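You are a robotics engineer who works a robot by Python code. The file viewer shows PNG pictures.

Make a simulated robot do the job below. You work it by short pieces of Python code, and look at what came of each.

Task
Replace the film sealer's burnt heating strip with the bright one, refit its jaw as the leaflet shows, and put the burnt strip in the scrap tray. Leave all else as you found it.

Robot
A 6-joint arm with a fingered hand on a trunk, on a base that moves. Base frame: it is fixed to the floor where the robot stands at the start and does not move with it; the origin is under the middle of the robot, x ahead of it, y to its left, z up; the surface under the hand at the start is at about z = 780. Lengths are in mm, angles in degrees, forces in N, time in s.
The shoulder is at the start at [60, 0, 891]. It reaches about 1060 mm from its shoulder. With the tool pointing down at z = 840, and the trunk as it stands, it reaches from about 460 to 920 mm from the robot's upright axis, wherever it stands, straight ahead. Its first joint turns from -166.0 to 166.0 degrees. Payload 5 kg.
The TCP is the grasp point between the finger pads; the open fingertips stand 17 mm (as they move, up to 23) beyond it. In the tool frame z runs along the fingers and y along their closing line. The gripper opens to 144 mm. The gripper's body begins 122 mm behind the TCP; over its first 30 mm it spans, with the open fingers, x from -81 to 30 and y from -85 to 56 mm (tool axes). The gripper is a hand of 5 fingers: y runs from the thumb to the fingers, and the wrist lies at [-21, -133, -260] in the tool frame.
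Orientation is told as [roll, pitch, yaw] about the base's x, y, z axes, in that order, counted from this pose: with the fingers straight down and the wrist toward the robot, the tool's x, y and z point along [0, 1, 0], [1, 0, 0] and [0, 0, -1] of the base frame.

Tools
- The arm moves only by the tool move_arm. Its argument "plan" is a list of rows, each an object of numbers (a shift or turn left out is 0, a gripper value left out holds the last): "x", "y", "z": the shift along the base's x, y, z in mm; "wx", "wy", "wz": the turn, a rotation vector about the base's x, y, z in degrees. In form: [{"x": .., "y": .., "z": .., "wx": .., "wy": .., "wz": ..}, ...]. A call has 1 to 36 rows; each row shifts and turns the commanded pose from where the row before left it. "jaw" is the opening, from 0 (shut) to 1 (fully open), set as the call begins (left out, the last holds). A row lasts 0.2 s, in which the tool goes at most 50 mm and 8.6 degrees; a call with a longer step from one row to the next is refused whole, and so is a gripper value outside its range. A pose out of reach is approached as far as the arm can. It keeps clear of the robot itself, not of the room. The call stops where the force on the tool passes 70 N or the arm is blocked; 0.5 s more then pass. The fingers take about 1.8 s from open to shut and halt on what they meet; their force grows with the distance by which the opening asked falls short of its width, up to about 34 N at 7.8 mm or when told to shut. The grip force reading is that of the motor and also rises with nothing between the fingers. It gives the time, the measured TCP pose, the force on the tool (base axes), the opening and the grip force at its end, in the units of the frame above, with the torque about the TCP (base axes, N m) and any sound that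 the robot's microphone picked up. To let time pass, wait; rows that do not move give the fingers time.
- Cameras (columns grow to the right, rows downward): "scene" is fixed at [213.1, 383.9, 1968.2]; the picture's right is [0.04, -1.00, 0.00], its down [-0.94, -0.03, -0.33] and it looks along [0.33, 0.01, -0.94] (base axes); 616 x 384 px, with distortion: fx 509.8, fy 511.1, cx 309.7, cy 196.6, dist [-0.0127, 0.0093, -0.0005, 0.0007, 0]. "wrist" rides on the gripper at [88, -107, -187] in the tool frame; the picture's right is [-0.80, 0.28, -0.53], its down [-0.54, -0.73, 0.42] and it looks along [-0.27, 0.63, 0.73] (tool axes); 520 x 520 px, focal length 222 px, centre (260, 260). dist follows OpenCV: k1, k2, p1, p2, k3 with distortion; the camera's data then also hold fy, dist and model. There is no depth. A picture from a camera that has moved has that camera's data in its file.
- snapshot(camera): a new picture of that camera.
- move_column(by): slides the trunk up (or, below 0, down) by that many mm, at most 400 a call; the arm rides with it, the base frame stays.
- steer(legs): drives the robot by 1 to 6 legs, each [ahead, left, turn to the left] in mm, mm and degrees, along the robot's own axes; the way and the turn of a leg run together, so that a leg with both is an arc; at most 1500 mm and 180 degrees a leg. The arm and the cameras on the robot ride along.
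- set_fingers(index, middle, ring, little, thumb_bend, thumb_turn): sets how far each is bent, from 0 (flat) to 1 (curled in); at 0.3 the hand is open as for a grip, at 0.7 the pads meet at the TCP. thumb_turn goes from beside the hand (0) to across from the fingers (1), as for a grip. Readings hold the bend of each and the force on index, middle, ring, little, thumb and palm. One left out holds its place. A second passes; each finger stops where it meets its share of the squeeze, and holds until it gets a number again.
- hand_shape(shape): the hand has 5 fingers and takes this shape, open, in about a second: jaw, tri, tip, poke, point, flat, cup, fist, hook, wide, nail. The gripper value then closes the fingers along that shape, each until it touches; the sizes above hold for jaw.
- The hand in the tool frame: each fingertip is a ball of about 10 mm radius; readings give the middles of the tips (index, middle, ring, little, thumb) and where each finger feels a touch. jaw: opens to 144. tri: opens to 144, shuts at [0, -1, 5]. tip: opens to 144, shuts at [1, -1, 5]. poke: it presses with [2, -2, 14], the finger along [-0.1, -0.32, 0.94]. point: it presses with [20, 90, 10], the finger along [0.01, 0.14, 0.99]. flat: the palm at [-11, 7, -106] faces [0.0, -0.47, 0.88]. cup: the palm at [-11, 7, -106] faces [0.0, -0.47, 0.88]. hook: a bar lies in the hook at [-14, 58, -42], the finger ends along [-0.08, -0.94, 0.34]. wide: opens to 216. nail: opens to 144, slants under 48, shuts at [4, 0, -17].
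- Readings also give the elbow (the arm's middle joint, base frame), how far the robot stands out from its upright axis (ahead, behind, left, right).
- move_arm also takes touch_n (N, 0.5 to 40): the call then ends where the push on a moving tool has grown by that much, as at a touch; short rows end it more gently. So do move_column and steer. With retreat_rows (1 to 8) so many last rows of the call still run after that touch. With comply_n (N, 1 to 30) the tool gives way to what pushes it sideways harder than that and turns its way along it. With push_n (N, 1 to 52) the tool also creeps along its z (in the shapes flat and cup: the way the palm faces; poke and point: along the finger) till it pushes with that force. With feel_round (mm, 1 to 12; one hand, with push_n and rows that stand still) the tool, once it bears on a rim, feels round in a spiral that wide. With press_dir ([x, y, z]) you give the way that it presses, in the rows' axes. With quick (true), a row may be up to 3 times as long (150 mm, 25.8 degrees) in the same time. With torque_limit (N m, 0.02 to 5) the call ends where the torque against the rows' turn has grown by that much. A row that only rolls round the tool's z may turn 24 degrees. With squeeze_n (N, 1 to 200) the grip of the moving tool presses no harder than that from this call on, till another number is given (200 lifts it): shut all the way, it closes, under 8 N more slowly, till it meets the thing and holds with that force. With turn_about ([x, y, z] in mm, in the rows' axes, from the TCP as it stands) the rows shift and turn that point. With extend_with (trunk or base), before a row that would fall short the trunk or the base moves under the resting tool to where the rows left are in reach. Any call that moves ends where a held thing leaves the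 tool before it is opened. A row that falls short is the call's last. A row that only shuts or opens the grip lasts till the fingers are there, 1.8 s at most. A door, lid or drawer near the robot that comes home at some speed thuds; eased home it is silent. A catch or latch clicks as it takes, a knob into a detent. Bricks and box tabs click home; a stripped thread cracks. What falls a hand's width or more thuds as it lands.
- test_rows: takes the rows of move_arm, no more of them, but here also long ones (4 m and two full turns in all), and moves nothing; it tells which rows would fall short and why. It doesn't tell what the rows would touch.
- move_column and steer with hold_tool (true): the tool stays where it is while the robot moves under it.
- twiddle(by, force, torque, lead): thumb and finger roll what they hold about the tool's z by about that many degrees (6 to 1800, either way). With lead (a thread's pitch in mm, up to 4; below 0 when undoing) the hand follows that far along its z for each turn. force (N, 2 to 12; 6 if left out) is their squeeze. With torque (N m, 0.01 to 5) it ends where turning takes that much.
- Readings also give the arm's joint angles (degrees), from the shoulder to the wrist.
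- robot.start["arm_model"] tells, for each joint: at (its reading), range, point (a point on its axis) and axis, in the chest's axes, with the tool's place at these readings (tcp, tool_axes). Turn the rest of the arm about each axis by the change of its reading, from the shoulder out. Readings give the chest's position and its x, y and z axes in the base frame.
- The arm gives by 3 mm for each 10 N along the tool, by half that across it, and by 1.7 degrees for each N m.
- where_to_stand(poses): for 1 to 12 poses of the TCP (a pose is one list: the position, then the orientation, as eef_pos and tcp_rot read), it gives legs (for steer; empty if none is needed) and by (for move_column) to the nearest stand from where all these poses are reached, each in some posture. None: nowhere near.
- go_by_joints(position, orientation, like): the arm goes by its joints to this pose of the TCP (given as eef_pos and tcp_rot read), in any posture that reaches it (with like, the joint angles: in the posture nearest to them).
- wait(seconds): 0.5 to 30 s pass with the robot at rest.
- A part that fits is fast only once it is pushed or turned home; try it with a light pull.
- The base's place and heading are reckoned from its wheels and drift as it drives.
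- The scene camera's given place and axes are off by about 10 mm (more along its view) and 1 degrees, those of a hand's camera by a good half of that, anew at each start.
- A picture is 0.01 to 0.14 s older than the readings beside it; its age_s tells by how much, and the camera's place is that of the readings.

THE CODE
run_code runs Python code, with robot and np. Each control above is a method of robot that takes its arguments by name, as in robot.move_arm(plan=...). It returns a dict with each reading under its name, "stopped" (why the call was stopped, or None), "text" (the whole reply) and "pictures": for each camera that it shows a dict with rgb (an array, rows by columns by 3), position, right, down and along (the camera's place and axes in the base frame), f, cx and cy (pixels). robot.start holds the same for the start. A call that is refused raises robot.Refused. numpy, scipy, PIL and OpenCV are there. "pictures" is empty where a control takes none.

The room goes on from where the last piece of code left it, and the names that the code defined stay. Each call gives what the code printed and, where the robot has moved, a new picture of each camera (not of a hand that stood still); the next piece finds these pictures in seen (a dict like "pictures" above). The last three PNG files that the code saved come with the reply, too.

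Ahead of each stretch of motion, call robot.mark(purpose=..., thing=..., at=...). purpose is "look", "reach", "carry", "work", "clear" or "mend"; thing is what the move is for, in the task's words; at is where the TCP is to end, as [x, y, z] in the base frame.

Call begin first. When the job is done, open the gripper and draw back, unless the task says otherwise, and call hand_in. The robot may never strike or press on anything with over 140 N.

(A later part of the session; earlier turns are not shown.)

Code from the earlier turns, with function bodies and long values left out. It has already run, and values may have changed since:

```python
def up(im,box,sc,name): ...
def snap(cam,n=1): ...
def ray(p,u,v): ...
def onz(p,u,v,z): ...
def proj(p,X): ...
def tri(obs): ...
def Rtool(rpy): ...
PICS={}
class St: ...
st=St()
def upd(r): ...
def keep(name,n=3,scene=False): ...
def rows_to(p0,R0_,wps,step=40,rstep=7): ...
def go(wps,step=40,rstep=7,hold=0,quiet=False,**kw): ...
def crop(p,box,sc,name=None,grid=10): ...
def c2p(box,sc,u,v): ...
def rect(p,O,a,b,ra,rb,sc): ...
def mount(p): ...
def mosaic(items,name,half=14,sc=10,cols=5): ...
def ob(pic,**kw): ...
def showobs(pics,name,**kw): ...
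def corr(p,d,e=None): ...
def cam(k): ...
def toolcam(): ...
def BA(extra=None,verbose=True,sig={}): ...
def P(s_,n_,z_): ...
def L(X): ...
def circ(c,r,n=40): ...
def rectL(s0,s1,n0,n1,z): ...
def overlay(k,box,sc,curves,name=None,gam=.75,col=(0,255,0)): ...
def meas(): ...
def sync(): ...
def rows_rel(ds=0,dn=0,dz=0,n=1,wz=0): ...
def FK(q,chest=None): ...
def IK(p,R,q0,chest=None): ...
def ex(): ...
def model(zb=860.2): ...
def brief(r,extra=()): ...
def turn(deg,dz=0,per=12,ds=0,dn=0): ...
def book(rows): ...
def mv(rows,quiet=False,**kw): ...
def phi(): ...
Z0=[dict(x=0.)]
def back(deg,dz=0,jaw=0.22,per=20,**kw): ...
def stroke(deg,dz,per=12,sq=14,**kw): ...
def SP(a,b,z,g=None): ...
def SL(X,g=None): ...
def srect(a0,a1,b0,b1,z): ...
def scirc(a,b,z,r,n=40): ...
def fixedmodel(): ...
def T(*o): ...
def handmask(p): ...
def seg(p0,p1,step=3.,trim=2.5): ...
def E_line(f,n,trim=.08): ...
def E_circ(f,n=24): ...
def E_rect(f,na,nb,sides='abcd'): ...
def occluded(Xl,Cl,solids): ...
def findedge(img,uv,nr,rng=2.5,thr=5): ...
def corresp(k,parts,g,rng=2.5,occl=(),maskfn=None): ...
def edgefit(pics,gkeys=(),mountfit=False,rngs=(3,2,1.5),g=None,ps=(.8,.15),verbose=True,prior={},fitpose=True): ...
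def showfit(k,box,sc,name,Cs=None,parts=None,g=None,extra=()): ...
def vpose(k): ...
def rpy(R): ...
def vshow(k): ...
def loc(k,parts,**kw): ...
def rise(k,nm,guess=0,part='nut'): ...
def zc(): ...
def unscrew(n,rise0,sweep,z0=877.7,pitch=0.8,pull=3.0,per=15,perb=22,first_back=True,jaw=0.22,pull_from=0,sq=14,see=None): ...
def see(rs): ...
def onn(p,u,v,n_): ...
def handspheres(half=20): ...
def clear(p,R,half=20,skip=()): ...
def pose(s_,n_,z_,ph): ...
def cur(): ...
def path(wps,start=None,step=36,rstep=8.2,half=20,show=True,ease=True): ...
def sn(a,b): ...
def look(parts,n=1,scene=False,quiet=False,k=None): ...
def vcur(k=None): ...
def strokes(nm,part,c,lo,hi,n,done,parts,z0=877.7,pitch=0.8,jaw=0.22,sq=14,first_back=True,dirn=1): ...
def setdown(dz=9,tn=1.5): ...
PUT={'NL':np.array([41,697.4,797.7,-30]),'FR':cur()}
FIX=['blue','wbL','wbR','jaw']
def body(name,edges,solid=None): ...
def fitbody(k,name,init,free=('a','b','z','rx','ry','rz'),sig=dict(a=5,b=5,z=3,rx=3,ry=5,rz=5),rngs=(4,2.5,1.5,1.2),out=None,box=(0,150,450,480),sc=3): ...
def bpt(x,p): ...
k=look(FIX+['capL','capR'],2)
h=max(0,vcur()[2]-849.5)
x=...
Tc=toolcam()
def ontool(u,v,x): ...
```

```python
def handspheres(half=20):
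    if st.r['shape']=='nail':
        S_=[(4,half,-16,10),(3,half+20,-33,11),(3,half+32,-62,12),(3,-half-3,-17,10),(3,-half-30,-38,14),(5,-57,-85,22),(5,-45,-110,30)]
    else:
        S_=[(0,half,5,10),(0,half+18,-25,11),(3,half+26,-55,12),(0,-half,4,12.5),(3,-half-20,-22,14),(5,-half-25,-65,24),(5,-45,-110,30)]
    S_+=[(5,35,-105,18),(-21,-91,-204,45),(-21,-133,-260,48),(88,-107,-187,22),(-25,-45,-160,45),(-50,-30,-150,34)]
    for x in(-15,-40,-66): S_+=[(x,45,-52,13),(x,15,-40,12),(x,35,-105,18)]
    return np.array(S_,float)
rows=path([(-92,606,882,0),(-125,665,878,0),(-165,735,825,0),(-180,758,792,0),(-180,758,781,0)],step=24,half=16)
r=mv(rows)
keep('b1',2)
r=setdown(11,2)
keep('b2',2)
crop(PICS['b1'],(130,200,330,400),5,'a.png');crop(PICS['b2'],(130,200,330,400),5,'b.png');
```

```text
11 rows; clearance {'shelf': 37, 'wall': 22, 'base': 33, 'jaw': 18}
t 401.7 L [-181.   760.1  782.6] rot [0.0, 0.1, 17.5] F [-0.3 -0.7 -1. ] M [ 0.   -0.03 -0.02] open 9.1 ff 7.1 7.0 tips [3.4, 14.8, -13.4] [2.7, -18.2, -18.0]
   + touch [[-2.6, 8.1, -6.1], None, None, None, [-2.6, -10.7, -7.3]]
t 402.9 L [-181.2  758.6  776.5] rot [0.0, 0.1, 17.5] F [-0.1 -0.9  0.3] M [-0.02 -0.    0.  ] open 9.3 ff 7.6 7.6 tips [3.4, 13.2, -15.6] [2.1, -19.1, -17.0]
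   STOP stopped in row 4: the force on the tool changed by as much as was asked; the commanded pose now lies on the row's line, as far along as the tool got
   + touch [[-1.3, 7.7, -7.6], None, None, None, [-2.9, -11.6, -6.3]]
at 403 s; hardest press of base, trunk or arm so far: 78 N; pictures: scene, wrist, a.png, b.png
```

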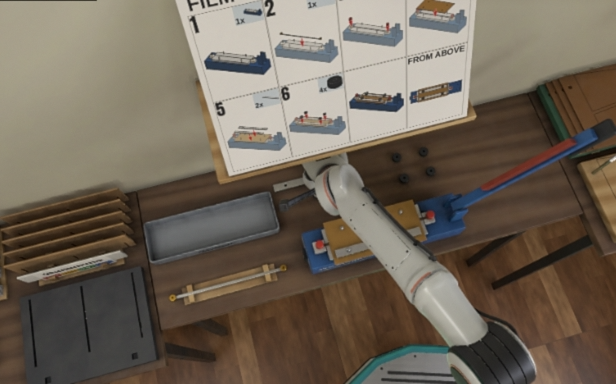

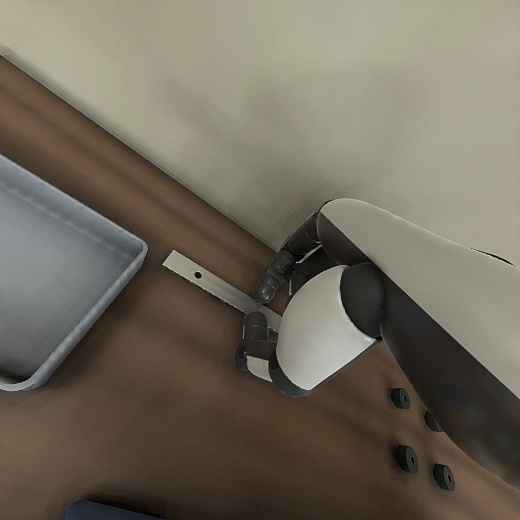

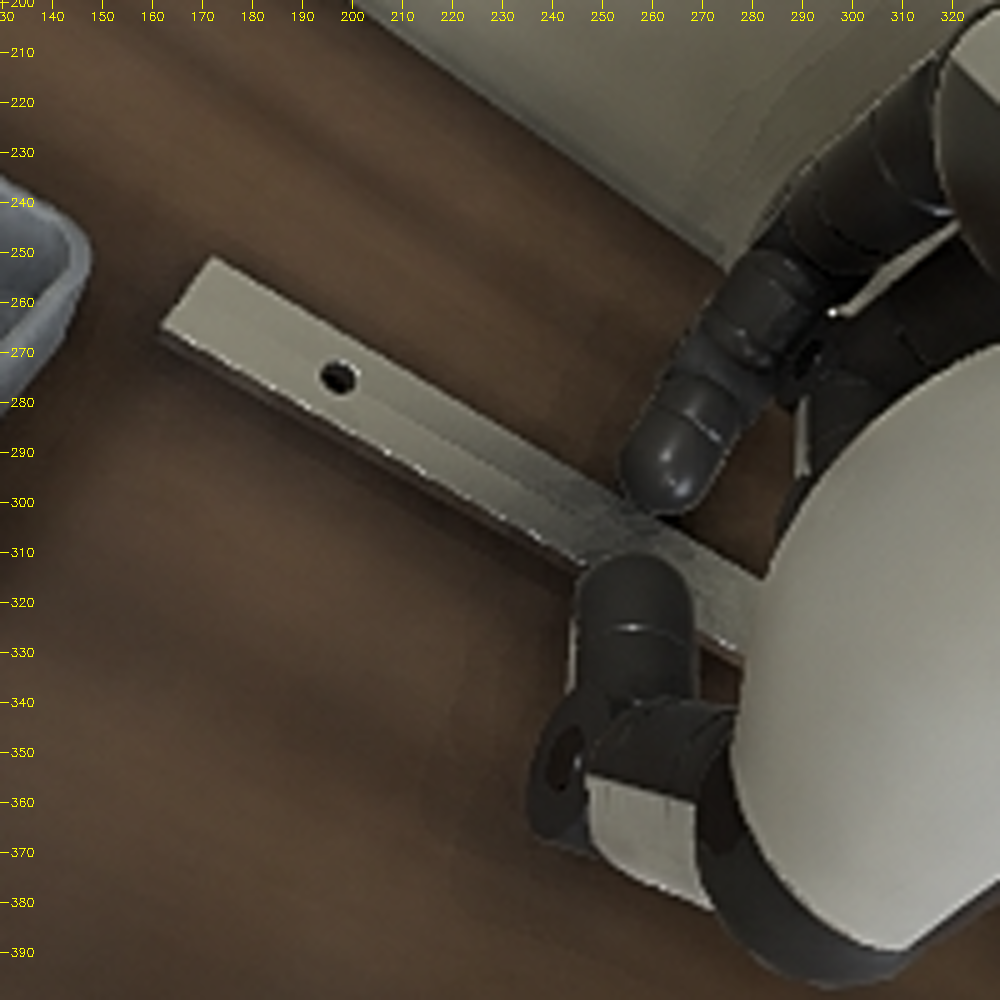

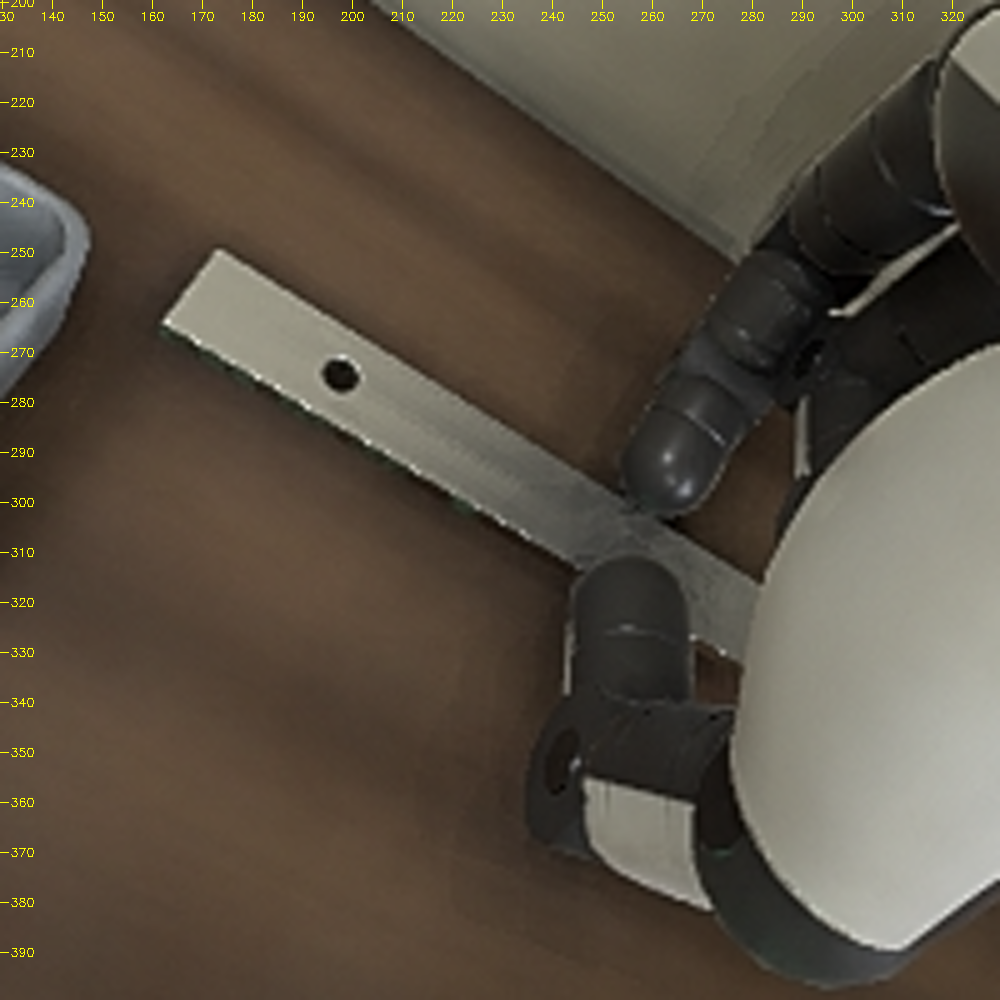

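```python
PUT['barF']=cur()
robot.mark(purpose='clear',thing='far clamp bar',at=P(-181,758,795).round().tolist())
r=mv(Z0,jaw=0.16)
keep('relbarF',2)
robot.mark(purpose='reach',thing='near clamp bar',at=SP(-2,-25,850).round().tolist())
c=cur();t=sn(-2,-25)
rows=path([(c[0],c[1]-1,792,0),(-165,730,830,0),(-122,655,884,0),(-93,568,884,0),(t[0],t[1],864,0)],half=22)
r=mv(rows)
k=look(FIX+['capL','capR'],2)
x=fitbody(k,'B',[0,-27,860.6,0,0,0],free=('a','b','rz'),out='a.png',box=(140,235,330,375),sc=7,rngs=(2,1.5,1.2))
```

```text
t 404.4 L [-180.9  758.1  776.7] rot [0.0, 0.1, 17.5] F [0.1 0.1 0.2] M [0.   0.01 0.02] open 24.5 ff 0.0 0.0 tips [2.6, 21.4, -16.4] [3.0, -23.1, -16.3]
10 rows; clearance {'shelf': 37, 'wall': 16, 'base': 30, 'jaw': 14}
t 407.5 L [-86.8 548.3 860. ] rot [-0.2, 0.1, 18.0] F [-0.   0.3 -0.3] M [ 0.02 -0.01  0.  ] open 24.3 ff 0.0 0.1 tips [2.6, 21.4, -16.4] [3.0, -23.1, -16.3]
149 vision [ -3.53 -22.85 860.36] [0.07 0.08 0.21] read [ -2.4 -23.  860. ] [-0.2  0.1  0.3]
{'Ba': (np.float64(-0.31), np.float64(0.17)), 'Bb': (np.float64(-27.18), np.float64(0.19)), 'Brz': (np.float64(0.46), np.float64(0.19))}
149 n 59 mad 0.09 [ 1.02 -0.57 -0.34  0.04  0.02  0.04]
at 408 s; hardest press of base, trunk or arm so far: 78 N; pictures: scene, wrist, a.png
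```

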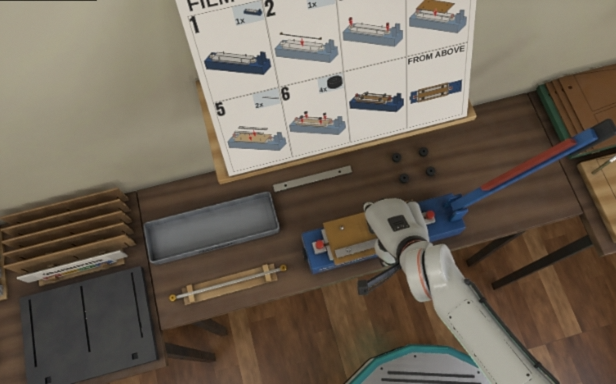

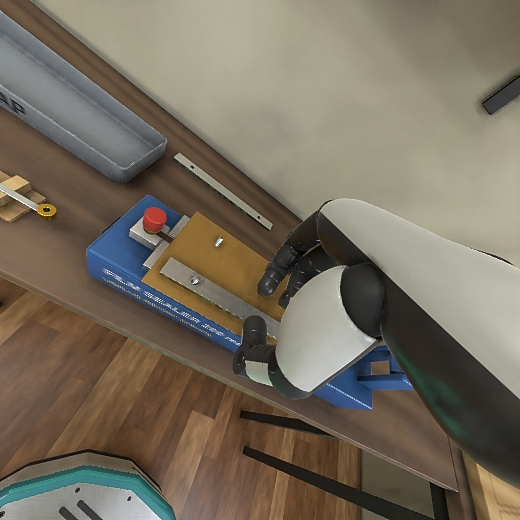

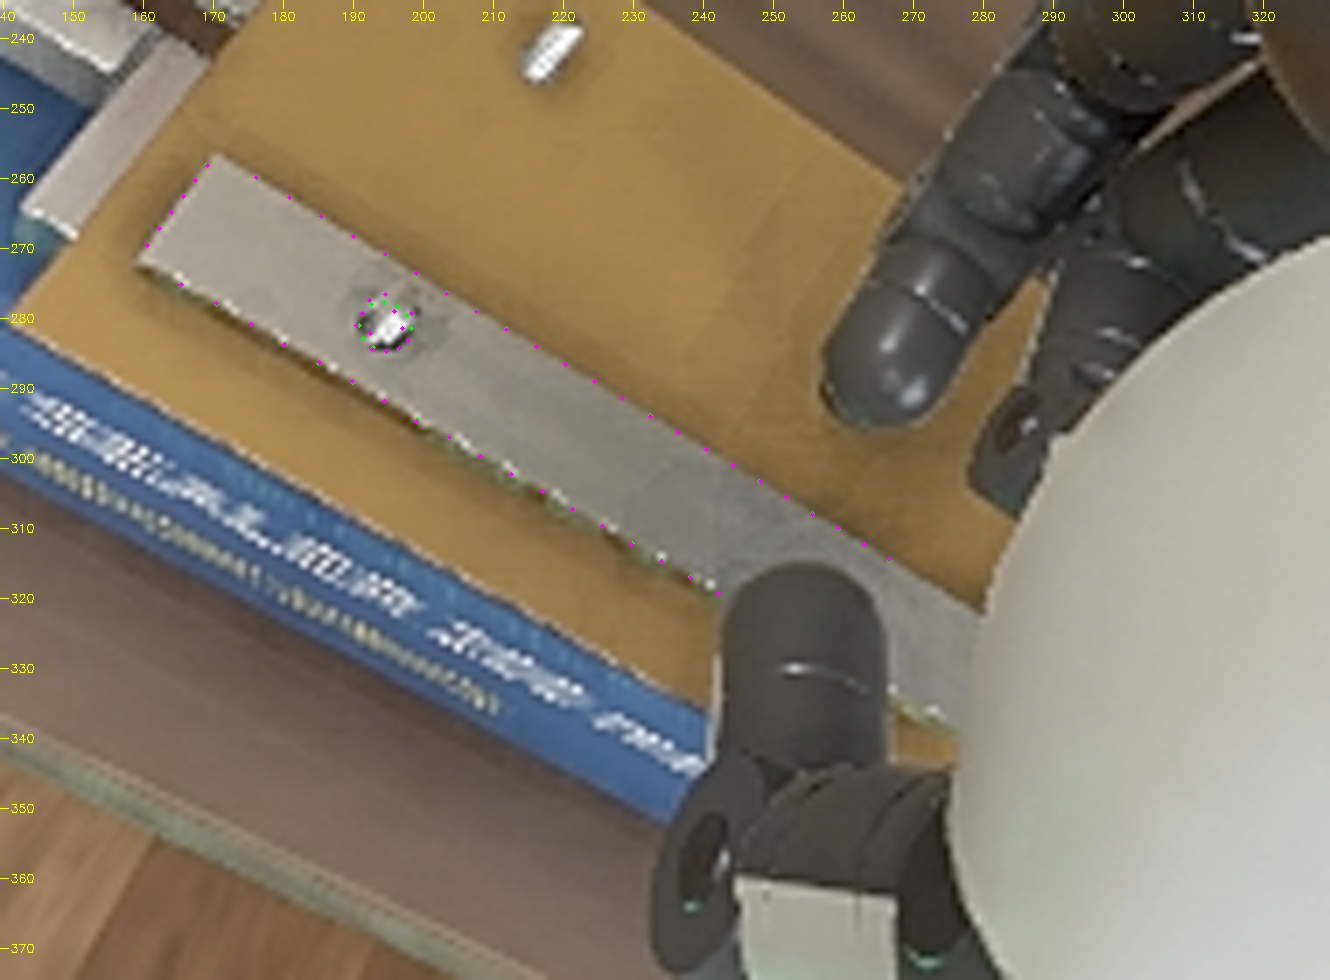

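```python
r=upd(robot.wait(seconds=0.5));k=look(FIX+['capL','capR'],1)
v=vcur();t=sn(-2.3,-25.0)
r=mv(rows_rel(t[0]-v[0],t[1]-v[1],856-v[2],1,-v[3]+0.2)+rows_rel(0,0,-9,4),touch_n=2.0)
k=look(FIX+['capL','capR'],1)
e=np.r_[t-vcur()[:2]];print(e)
assert np.abs(e).max()<2.5 and vcur()[2]<852.5
r=mv(rows_rel(*np.where(np.abs(e)>.5,e,0))+Z0*7,jaw=0,squeeze_n=8,push_n=2)
k=look(FIX+['capL','capR'],1)
robot.mark(purpose='carry',thing='near clamp bar',at=P(-180,714,776).round().tolist())
r=mv(rows_rel(0,0,4,1)+rows_rel(0,0,12,2))
k=look(FIX+['capL','capR'],2)
h=max(0,vcur()[2]-849.5)
x=fitbody(k,'B',[0,-27,860.6+h,0,0,0],out='a.png',box=(140,235,300,345),sc=9,rngs=(3,2,1.5,1.2))
```

```text
150 vision [ -4.53 -23.29 860.97] [-0.01 -0.03  0.22] read [ -3.8 -23.3 861.6] [-0.1  0.1  0.4]
t 409.3 L [-84.2 546.8 849.9] rot [-0.1, 0.1, 18.1] F [-0.5 -0.5 -0.1] M [ 0.    0.01 -0.01] open 24.3 ff 0.1 0.0 tips [2.6, 21.4, -16.4] [3.0, -23.1, -16.3]
151 vision [-7.1000e-01 -2.4310e+01  8.4925e+02] [-0.    0.02  0.23] read [ 2.000e-01 -2.450e+01  8.499e+02] [-0.1  0.1  0.4]
[-1.58966115 -0.69290126]
t 411.4 L [-85.2 546.7 849.2] rot [-0.1, 0.0, 17.9] F [ 0.1 -0.2  1.4] M [ 0.   -0.03 -0.03] open 10.0 ff 7.4 8.2 tips [5.4, 12.6, -16.3] [3.4, -19.9, -18.5]
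   + touch [[1.0, 6.1, -8.2], None, None, None, [-2.5, -12.2, -7.5]]
152 vision [ -2.41 -24.5  849.23] [0.06 0.11 0.2 ] read [-8.000e-01 -2.460e+01  8.492e+02] [-0.1  0.   0.2]
t 412.7 L [-85.3 546.5 864.4] rot [-0.1, 0.0, 18.0] F [ 0.3 -0.1 -0.8] M [ 0.03  0.   -0.01] open 9.9 ff 7.0 6.9 tips [5.4, 12.6, -16.3] [3.4, -19.9, -18.5]
   + touch [[0.1, 5.8, -8.3], None, None, None, [-2.8, -12.3, -7.3]]
153 vision [ -1.85 -24.22 865.64] [-0.04  0.03  0.22] read [ -0.9 -24.8 864.4] [-0.1  0.   0.3]
{'Ba': (np.float64(-0.13), np.float64(0.31)), 'Bb': (np.float64(-26.93), np.float64(1.33)), 'Bz': (np.float64(876.12), np.float64(2.42)), 'Brx': (np.float64(-0.02), np.float64(1.48)), 'Bry': (np.float64(-3.95), np.float64(1.75)), 'Brz': (np.float64(0.42), np.float64(0.98))}
153 n 53 mad 0.08 [-0.37 -0.06 -0.01  0.04  0.06 -0.04]
at 413 s; hardest press of base, trunk or arm so far: 78 N; pictures: scene, wrist, a.png
```

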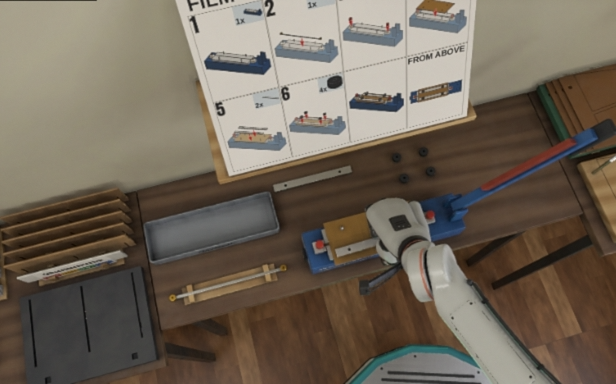

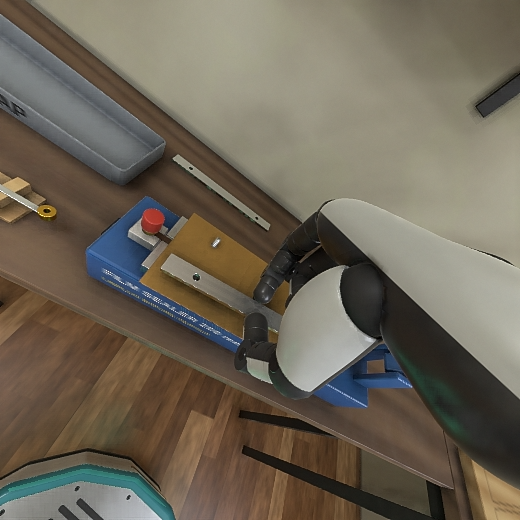

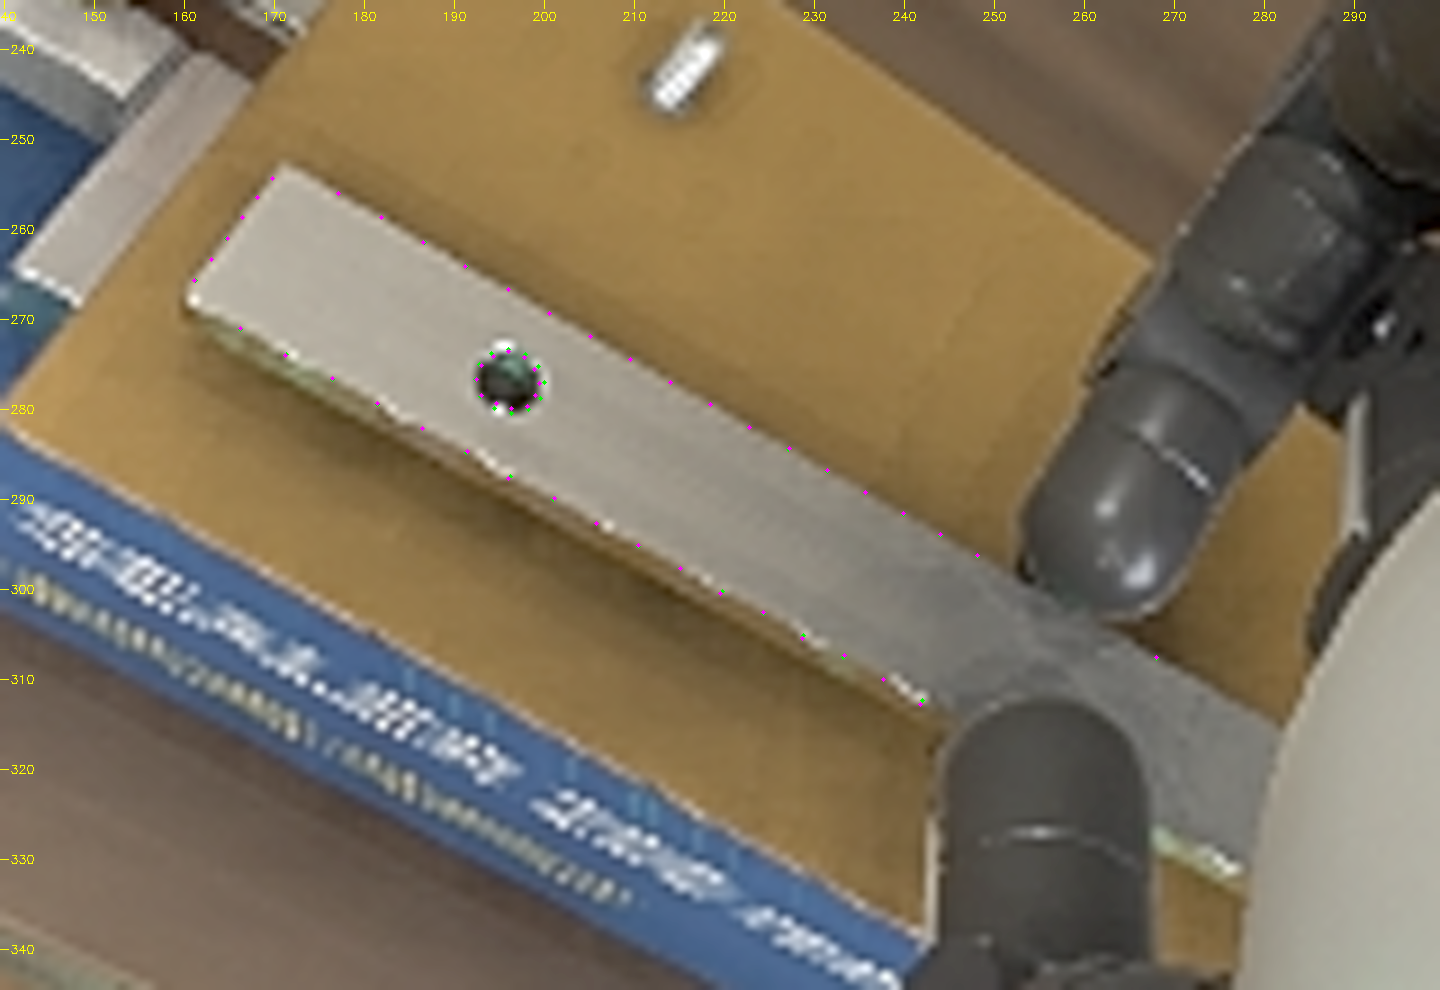

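```python
c=cur()
rows=path([(c[0],c[1]+2,886,0),(-88,600,898,0),(-110,665,885,0),(-160,708,835,0),(-179,714,800,0),(-179,714,786,0)],step=24,half=16)
r=mv(rows)
keep('b3',2)
r=mv(rows_rel(0,0,-5,1)+rows_rel(0,0,-9,4),touch_n=2.5)
keep('b4',2)
crop(PICS['b3'],(130,200,330,400),5,'a.png');crop(PICS['b4'],(130,200,330,400),5,'b.png');
```

```text
13 rows; clearance {'base': 29, 'jaw': 14}
t 415.8 L [-179.   713.7  787.7] rot [0.0, 0.0, 17.5] F [ 0.1 -1.5 -0.8] M [-0.01  0.03  0.07] open 9.8 ff 6.8 6.8 tips [5.4, 12.6, -16.3] [3.4, -19.9, -18.5]
   + touch [[-1.2, 5.9, -7.6], None, None, None, [-2.6, -11.4, -6.3]]
t 417.4 L [-179.1  714.   774.7] rot [0.0, 0.0, 17.5] F [0.1 1.2 1. ] M [-0.01  0.01  0.01] open 9.9 ff 7.7 7.5 tips [5.4, 12.6, -16.3] [3.4, -19.9, -18.5]
   STOP stopped in row 5: the force on the tool changed by as much as was asked; the commanded pose now lies on the row's line, as far along as the tool got
   + touch [[-1.1, 6.0, -8.1], None, None, None, [-2.0, -11.7, -9.0]]
at 417 s; hardest press of base, trunk or arm so far: 78 N; pictures: scene, wrist, a.png, b.png
```

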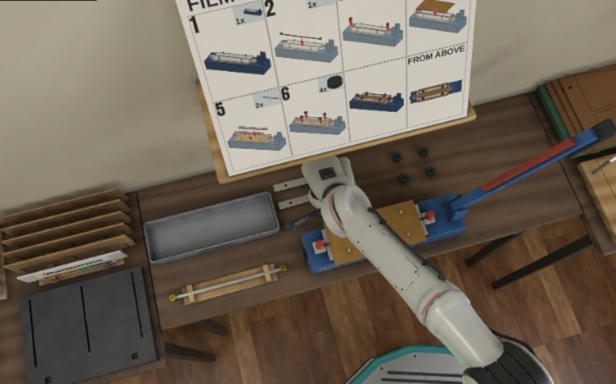

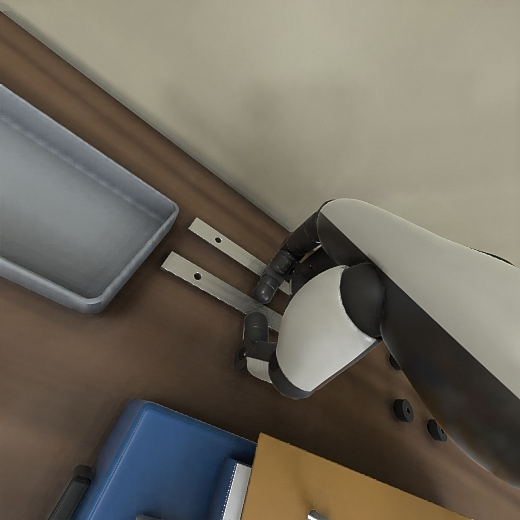

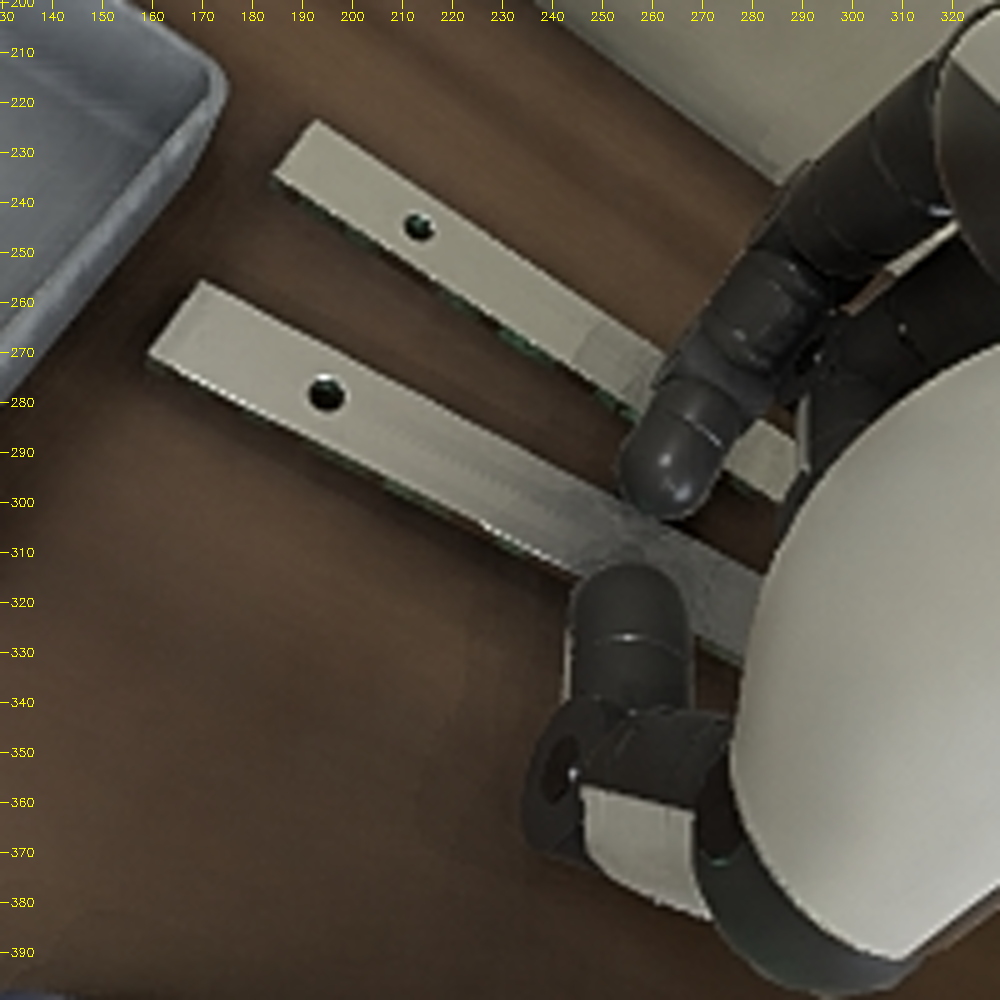

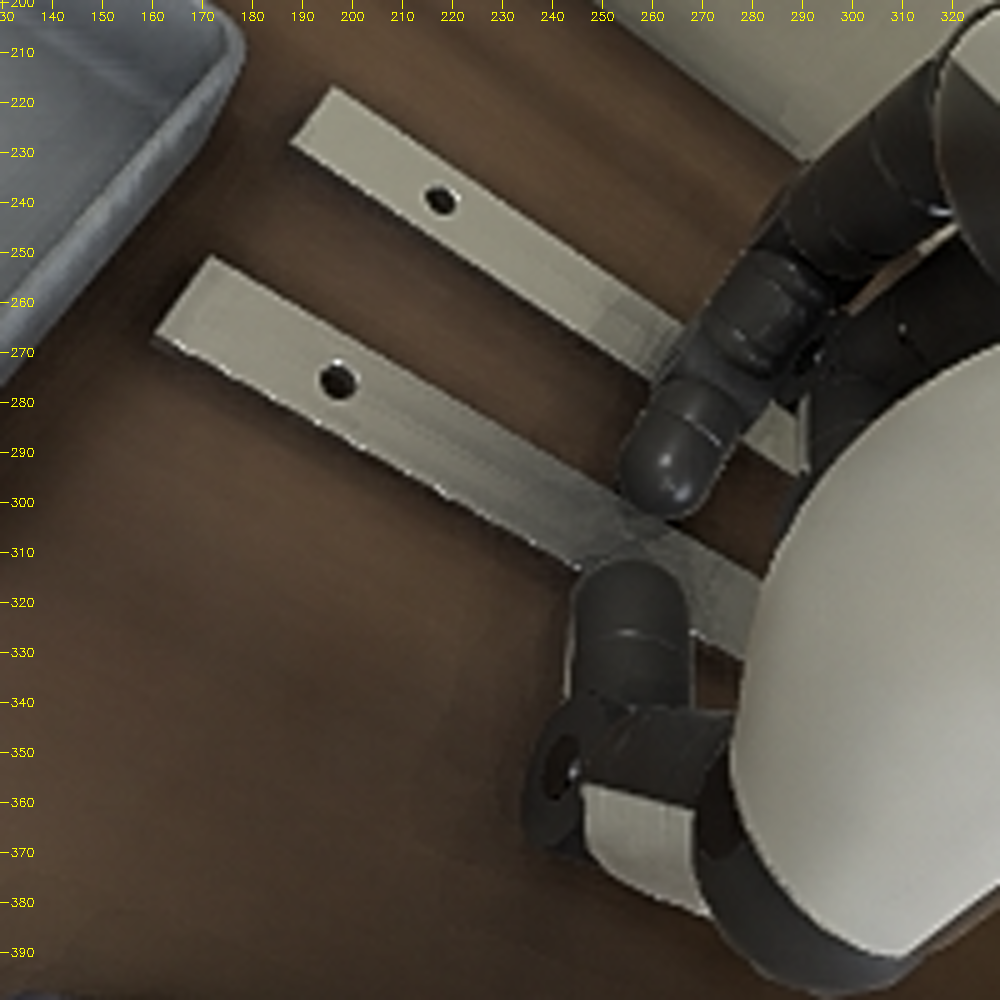

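```python
PUT['barN']=cur()
robot.mark(purpose='clear',thing='near clamp bar',at=P(-179,714,795).round().tolist())
r=mv(Z0,jaw=0.16)
keep('relbarN',2)
robot.mark(purpose='reach',thing='cover sheet',at=SP(0,0,860).round().tolist())
c=cur();t=sn(0,0)
rows=path([(c[0],c[1],795,0),(-165,703,840,0),(-125,650,892,0),(t[0],t[1],900,0)],half=22)
r=mv(rows)
r=upd(robot.hand_shape(shape='tri'));brief(r);print(r['fingertips'])
k=look(FIX+['capL','capR'],3,True)
body('C',E_rect(lambda g:(-g['covA'],g['covA'],-g['covB'],g['covB'],0),40,18))
x=fitbody(k,'C',[0,0,855.5,0,0,0],free=('a','b','rz'),out='a.png',box=(110,230,380,450),sc=5,rngs=(2,1.5,1.2))
```

```text
t 418.9 L [-179.   714.   774.7] rot [0.0, -0.1, 17.5] F [0.  0.  0.6] M [ 0.04 -0.    0.01] open 26.6 ff 0.7 0.1 tips [2.5, 24.0, -16.1] [2.9, -22.6, -17.6]
   + touch [[2.5, 36.8, -10.2], None, None, None, None]
8 rows; clearance {'base': 23, 'jaw': 13}
t 421.1 L [-83.5 571.  899. ] rot [0.0, -0.1, 17.9] F [0.3 0.  0. ] M [-0.01 -0.01  0.  ] open 24.3 ff 0.1 0.0 tips [3.6, 23.2, -16.0] [2.9, -22.6, -17.6]
t 421.9 L [-83.1 570.  900.5] rot [-0.1, 0.1, 18.0] F [-0.7 -0.1  0.9] M [-0.03 -0.    0.04] open 136.8 ff 0.0 0.0 tips [11.2, 78.5, 6.9] [1.2, -82.1, 2.4]
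[[11.2, 78.5, 6.9], [-13.1, 78.8, 5.2], [-34.8, -10.5, -79.1], [-52.1, -12.2, -88.2], [1.2, -82.1, 2.4]]
154 vision [ 2.7000e-01 -3.7000e-01  8.9953e+02] [-0.08  0.04  0.2 ] read [  1.5  -1.4 900.5] [-0.1  0.1  0.3]
{'Ca': (np.float64(-0.2), np.float64(0.14)), 'Cb': (np.float64(-1.01), np.float64(0.11)), 'Crz': (np.float64(-0.02), np.float64(0.1))}
154 n 77 mad 0.07 [-0.29 -1.02 -0.1   0.05  0.07  0.  ]
at 423 s; hardest press of base, trunk or arm so far: 78 N; pictures: scene, wrist, a.png
```

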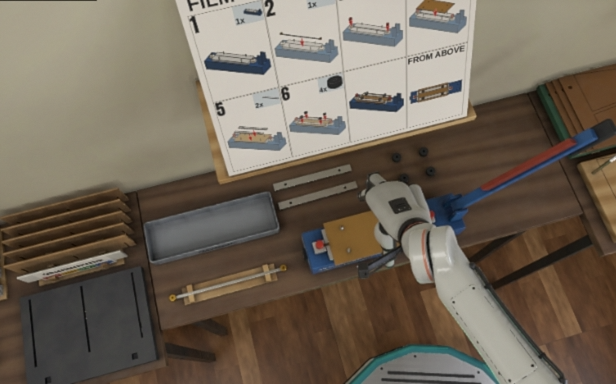

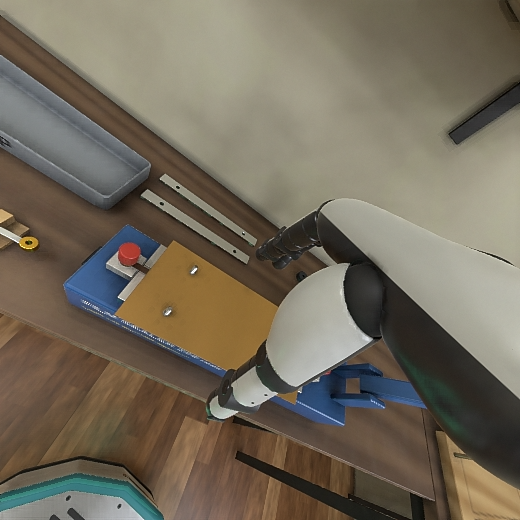

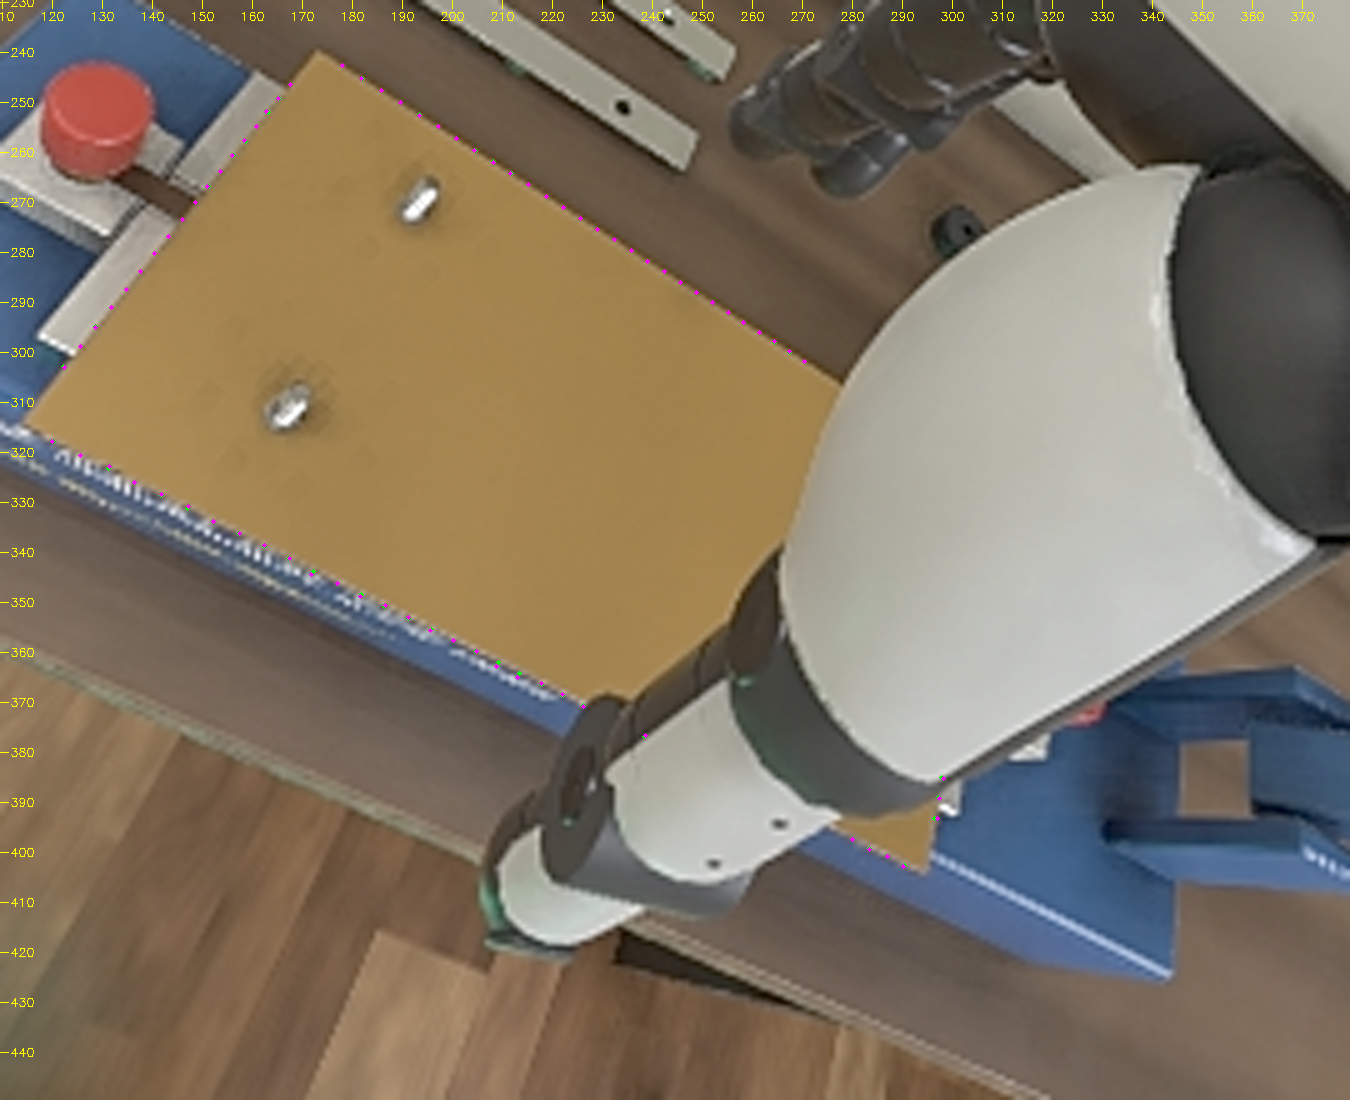

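```python
v=vcur();t=sn(-0.2,-1.0)
r=mv(path([(t[0],t[1],860,0)],start=v,step=12,show=False)+Z0,jaw=0.84)
k=look(FIX+['capL','capR'],1); print(r['fingertips'])
e=np.r_[t,860]-vcur()[:3];print(e);assert np.abs(e).max()<3
r=mv(rows_rel(*np.where(np.abs(e)>.6,e,0))+Z0*5,jaw=0,squeeze_n=5); print(r['finger forces'],r['fingertips'])
k=look(FIX+['capL','capR'],2)
x=fitbody(k,'C',[0,-1,855.5,0,0,0],free=('a','b','rz'),out='a.png',box=(110,220,380,450),sc=5,rngs=(2,1.5,1.2))
```

```text
t 426.9 L [-86.3 569.5 860.2] rot [-0.2, 0.1, 17.4] F [-0.8 -0.1 -0.5] M [ 0.02 -0.01 -0.01] open 124.9 ff 0.0 0.0 tips [12.3, 72.4, 6.5] [0.5, -71.1, 4.3]
155 vision [ -2.06  -1.3  860.51] [-0.12  0.03 -0.21] read [ -1.8  -1.8 860.2] [-0.2  0.1 -0.3]
[[12.3, 72.4, 6.5], [-10.9, 69.8, 5.6], [-34.8, -10.5, -79.1], [-51.8, -11.7, -87.1], [0.5, -71.1, 4.3]]
[ 1.85921855  0.3035666  -0.51412514]
t 428.6 L [-83.7 569.1 860.7] rot [-0.2, 0.1, 17.4] F [ 0.1 -0.1  0.2] M [0.   0.01 0.01] open 108.6 ff 0.0 3.2 tips [12.2, 75.8, 5.9] [0.0, -57.9, 4.9]
   + touch [None, [-11.5, 50.1, 5.9], None, None, [-0.3, -49.4, 6.1]]
[0.0, 3.0, 0.0, 0.0, 3.2, 0.1] [[12.2, 75.8, 5.9], [-12.5, 58.9, 6.0], [-35.1, -9.1, -86.4], [-50.6, -9.6, -94.7], [0.0, -57.9, 4.9]]
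156 vision [ 2.9000e-01 -1.4000e+00  8.6094e+02] [-0.13  0.15 -0.18] read [ 8.000e-01 -2.200e+00  8.607e+02] [-0.2  0.1 -0.3]
{'Ca': (np.float64(-0.1), np.float64(0.13)), 'Cb': (np.float64(-0.26), np.float64(0.12)), 'Crz': (np.float64(-0.58), np.float64(0.09))}
156 n 70 mad 0.09 [-1.44  0.91  0.62  0.08  0.07 -0.02]
at 429 s; hardest press of base, trunk or arm so far: 78 N; pictures: scene, wrist, a.png
```

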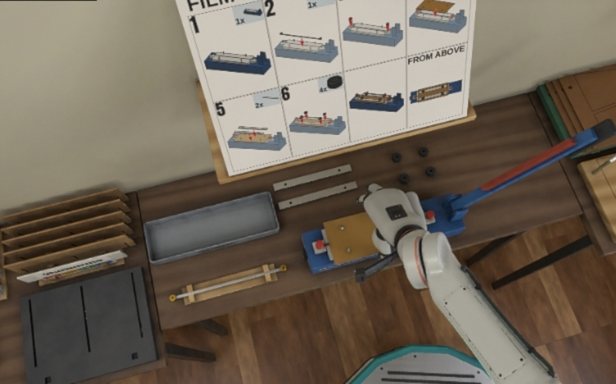

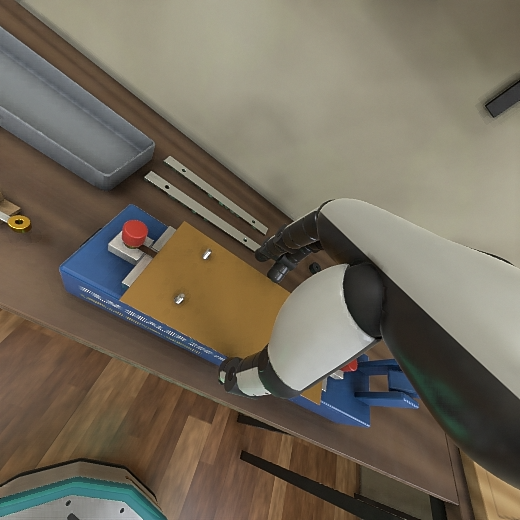

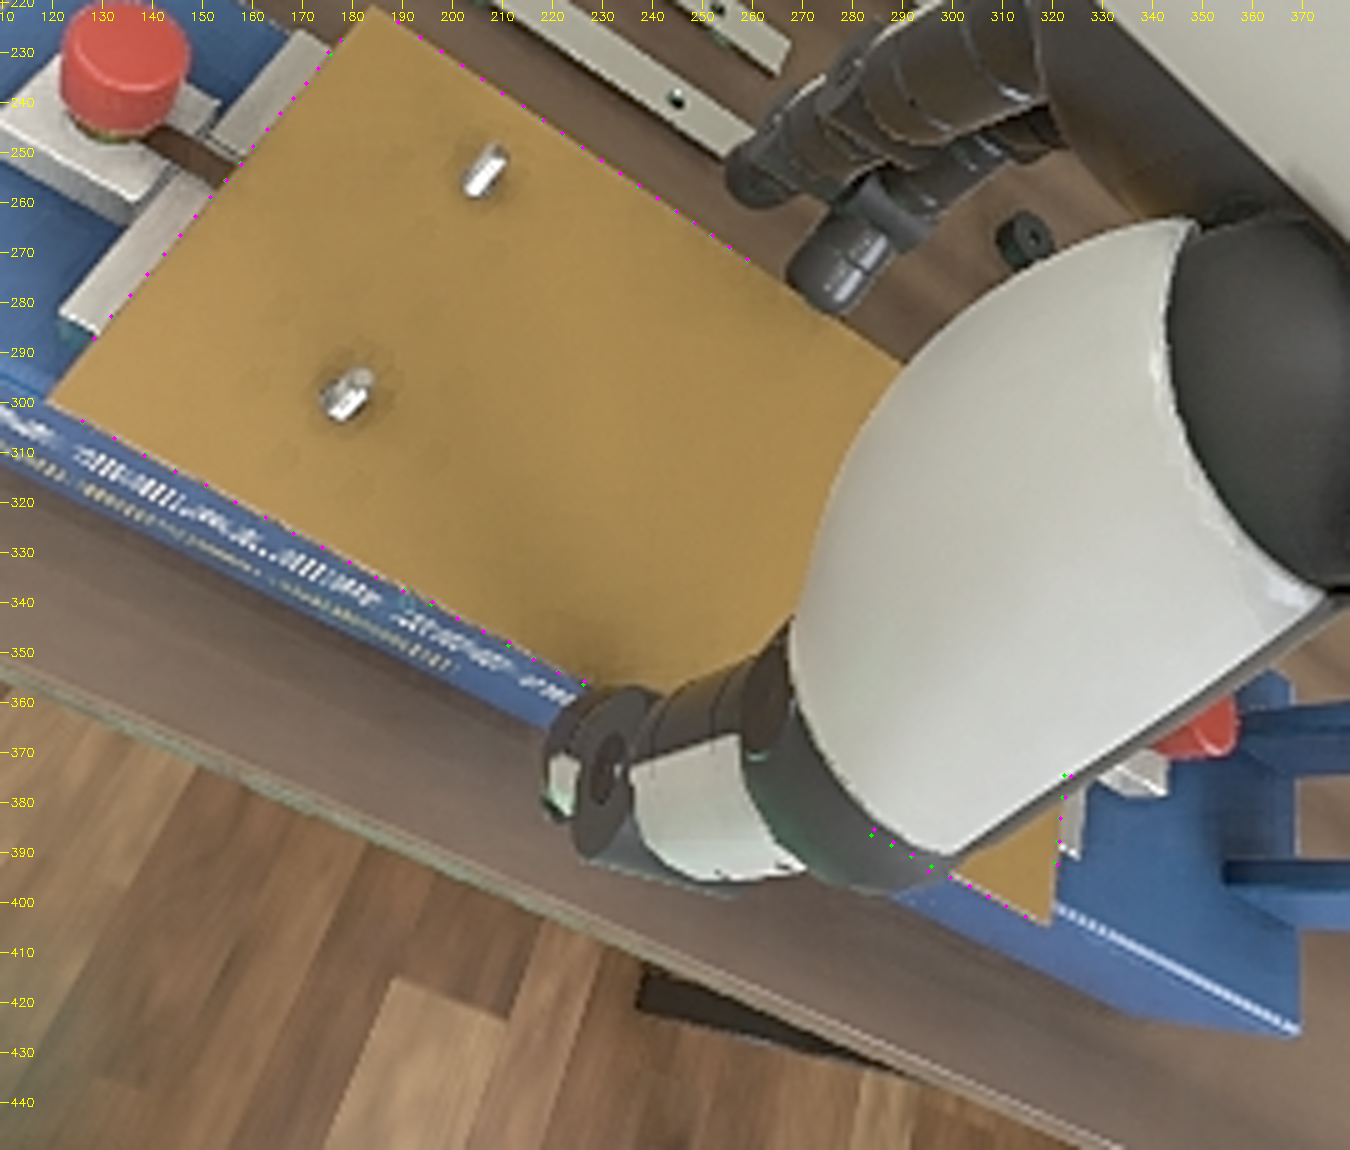

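```python
r=upd(robot.wait(seconds=1.0)); print(r['finger forces'],r['fingertips'],r['bend'],r.get('touch'),r['opening'])
```

```text
[0.1, 2.9, 0.1, 0.0, 3.1, 0.0] [[12.2, 75.8, 5.9], [-12.5, 58.9, 6.0], [-35.5, -7.8, -89.8], [-51.7, -8.7, -98.1], [0.0, -57.9, 4.9]] [0.33, 0.43, 1.0, 1.0, 0.42, 0.99] [None, [-11.2, 51.3, 5.9], None, None, [0.1, -49.2, 6.0]] 108.5
at 430 s; hardest press of base, trunk or arm so far: 78 N; pictures: scene, wrist
```

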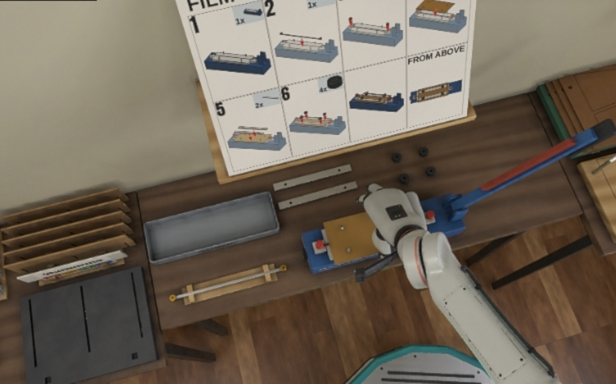

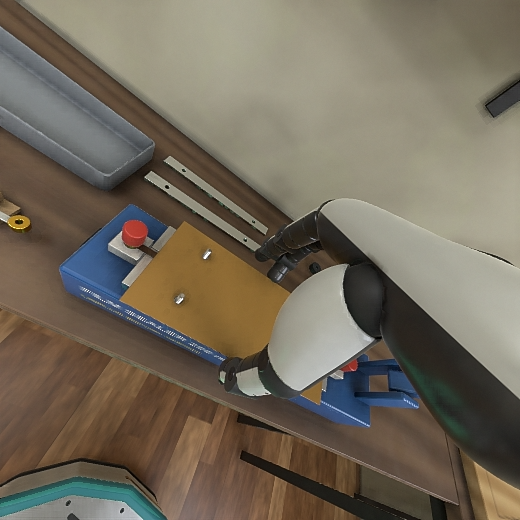

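```python
r=mv(Z0*4,jaw=0,squeeze_n=10); print(r['finger forces'],r['fingertips'],r['bend'])
k=look(FIX+['capL','capR'],2)
x=fitbody(k,'C',[0,-0.5,855.5,0,0,0],free=('a','b','rz'),out='a.png',box=(110,220,380,450),sc=5,rngs=(2,1.5,1.2))
```

```text
t 430.4 L [-83.8 569.  860.7] rot [-0.1, 0.1, 17.6] F [ 0.3 -0.2  0.8] M [-0.02 -0.05  0.05] open 106.9 ff 0.0 6.5 tips [11.6, 72.3, 6.8] [-0.2, -56.6, 4.8]
   + touch [None, [-12.1, 51.4, 5.3], None, None, [0.6, -48.0, 6.2]]
[0.0, 6.1, 0.0, 0.0, 6.5, 0.0] [[11.6, 72.3, 6.8], [-12.5, 58.9, 6.0], [-35.4, -5.4, -92.5], [-52.7, -8.2, -100.2], [-0.2, -56.6, 4.8]] [0.34, 0.43, 1.0, 1.0, 0.43, 0.99]
157 vision [ 2.7000e-01 -1.4700e+00  8.6104e+02] [-0.13  0.16 -0.15] read [ 7.000e-01 -2.300e+00  8.607e+02] [-0.1  0.1 -0.1]
{'Ca': (np.float64(-0.13), np.float64(0.13)), 'Cb': (np.float64(0.27), np.float64(0.12)), 'Crz': (np.float64(-0.81), np.float64(0.09))}
157 n 66 mad 0.09 [-1.45  0.88  0.67  0.09  0.05 -0.02]
at 430 s; hardest press of base, trunk or arm so far: 78 N; pictures: scene, wrist, a.png
```

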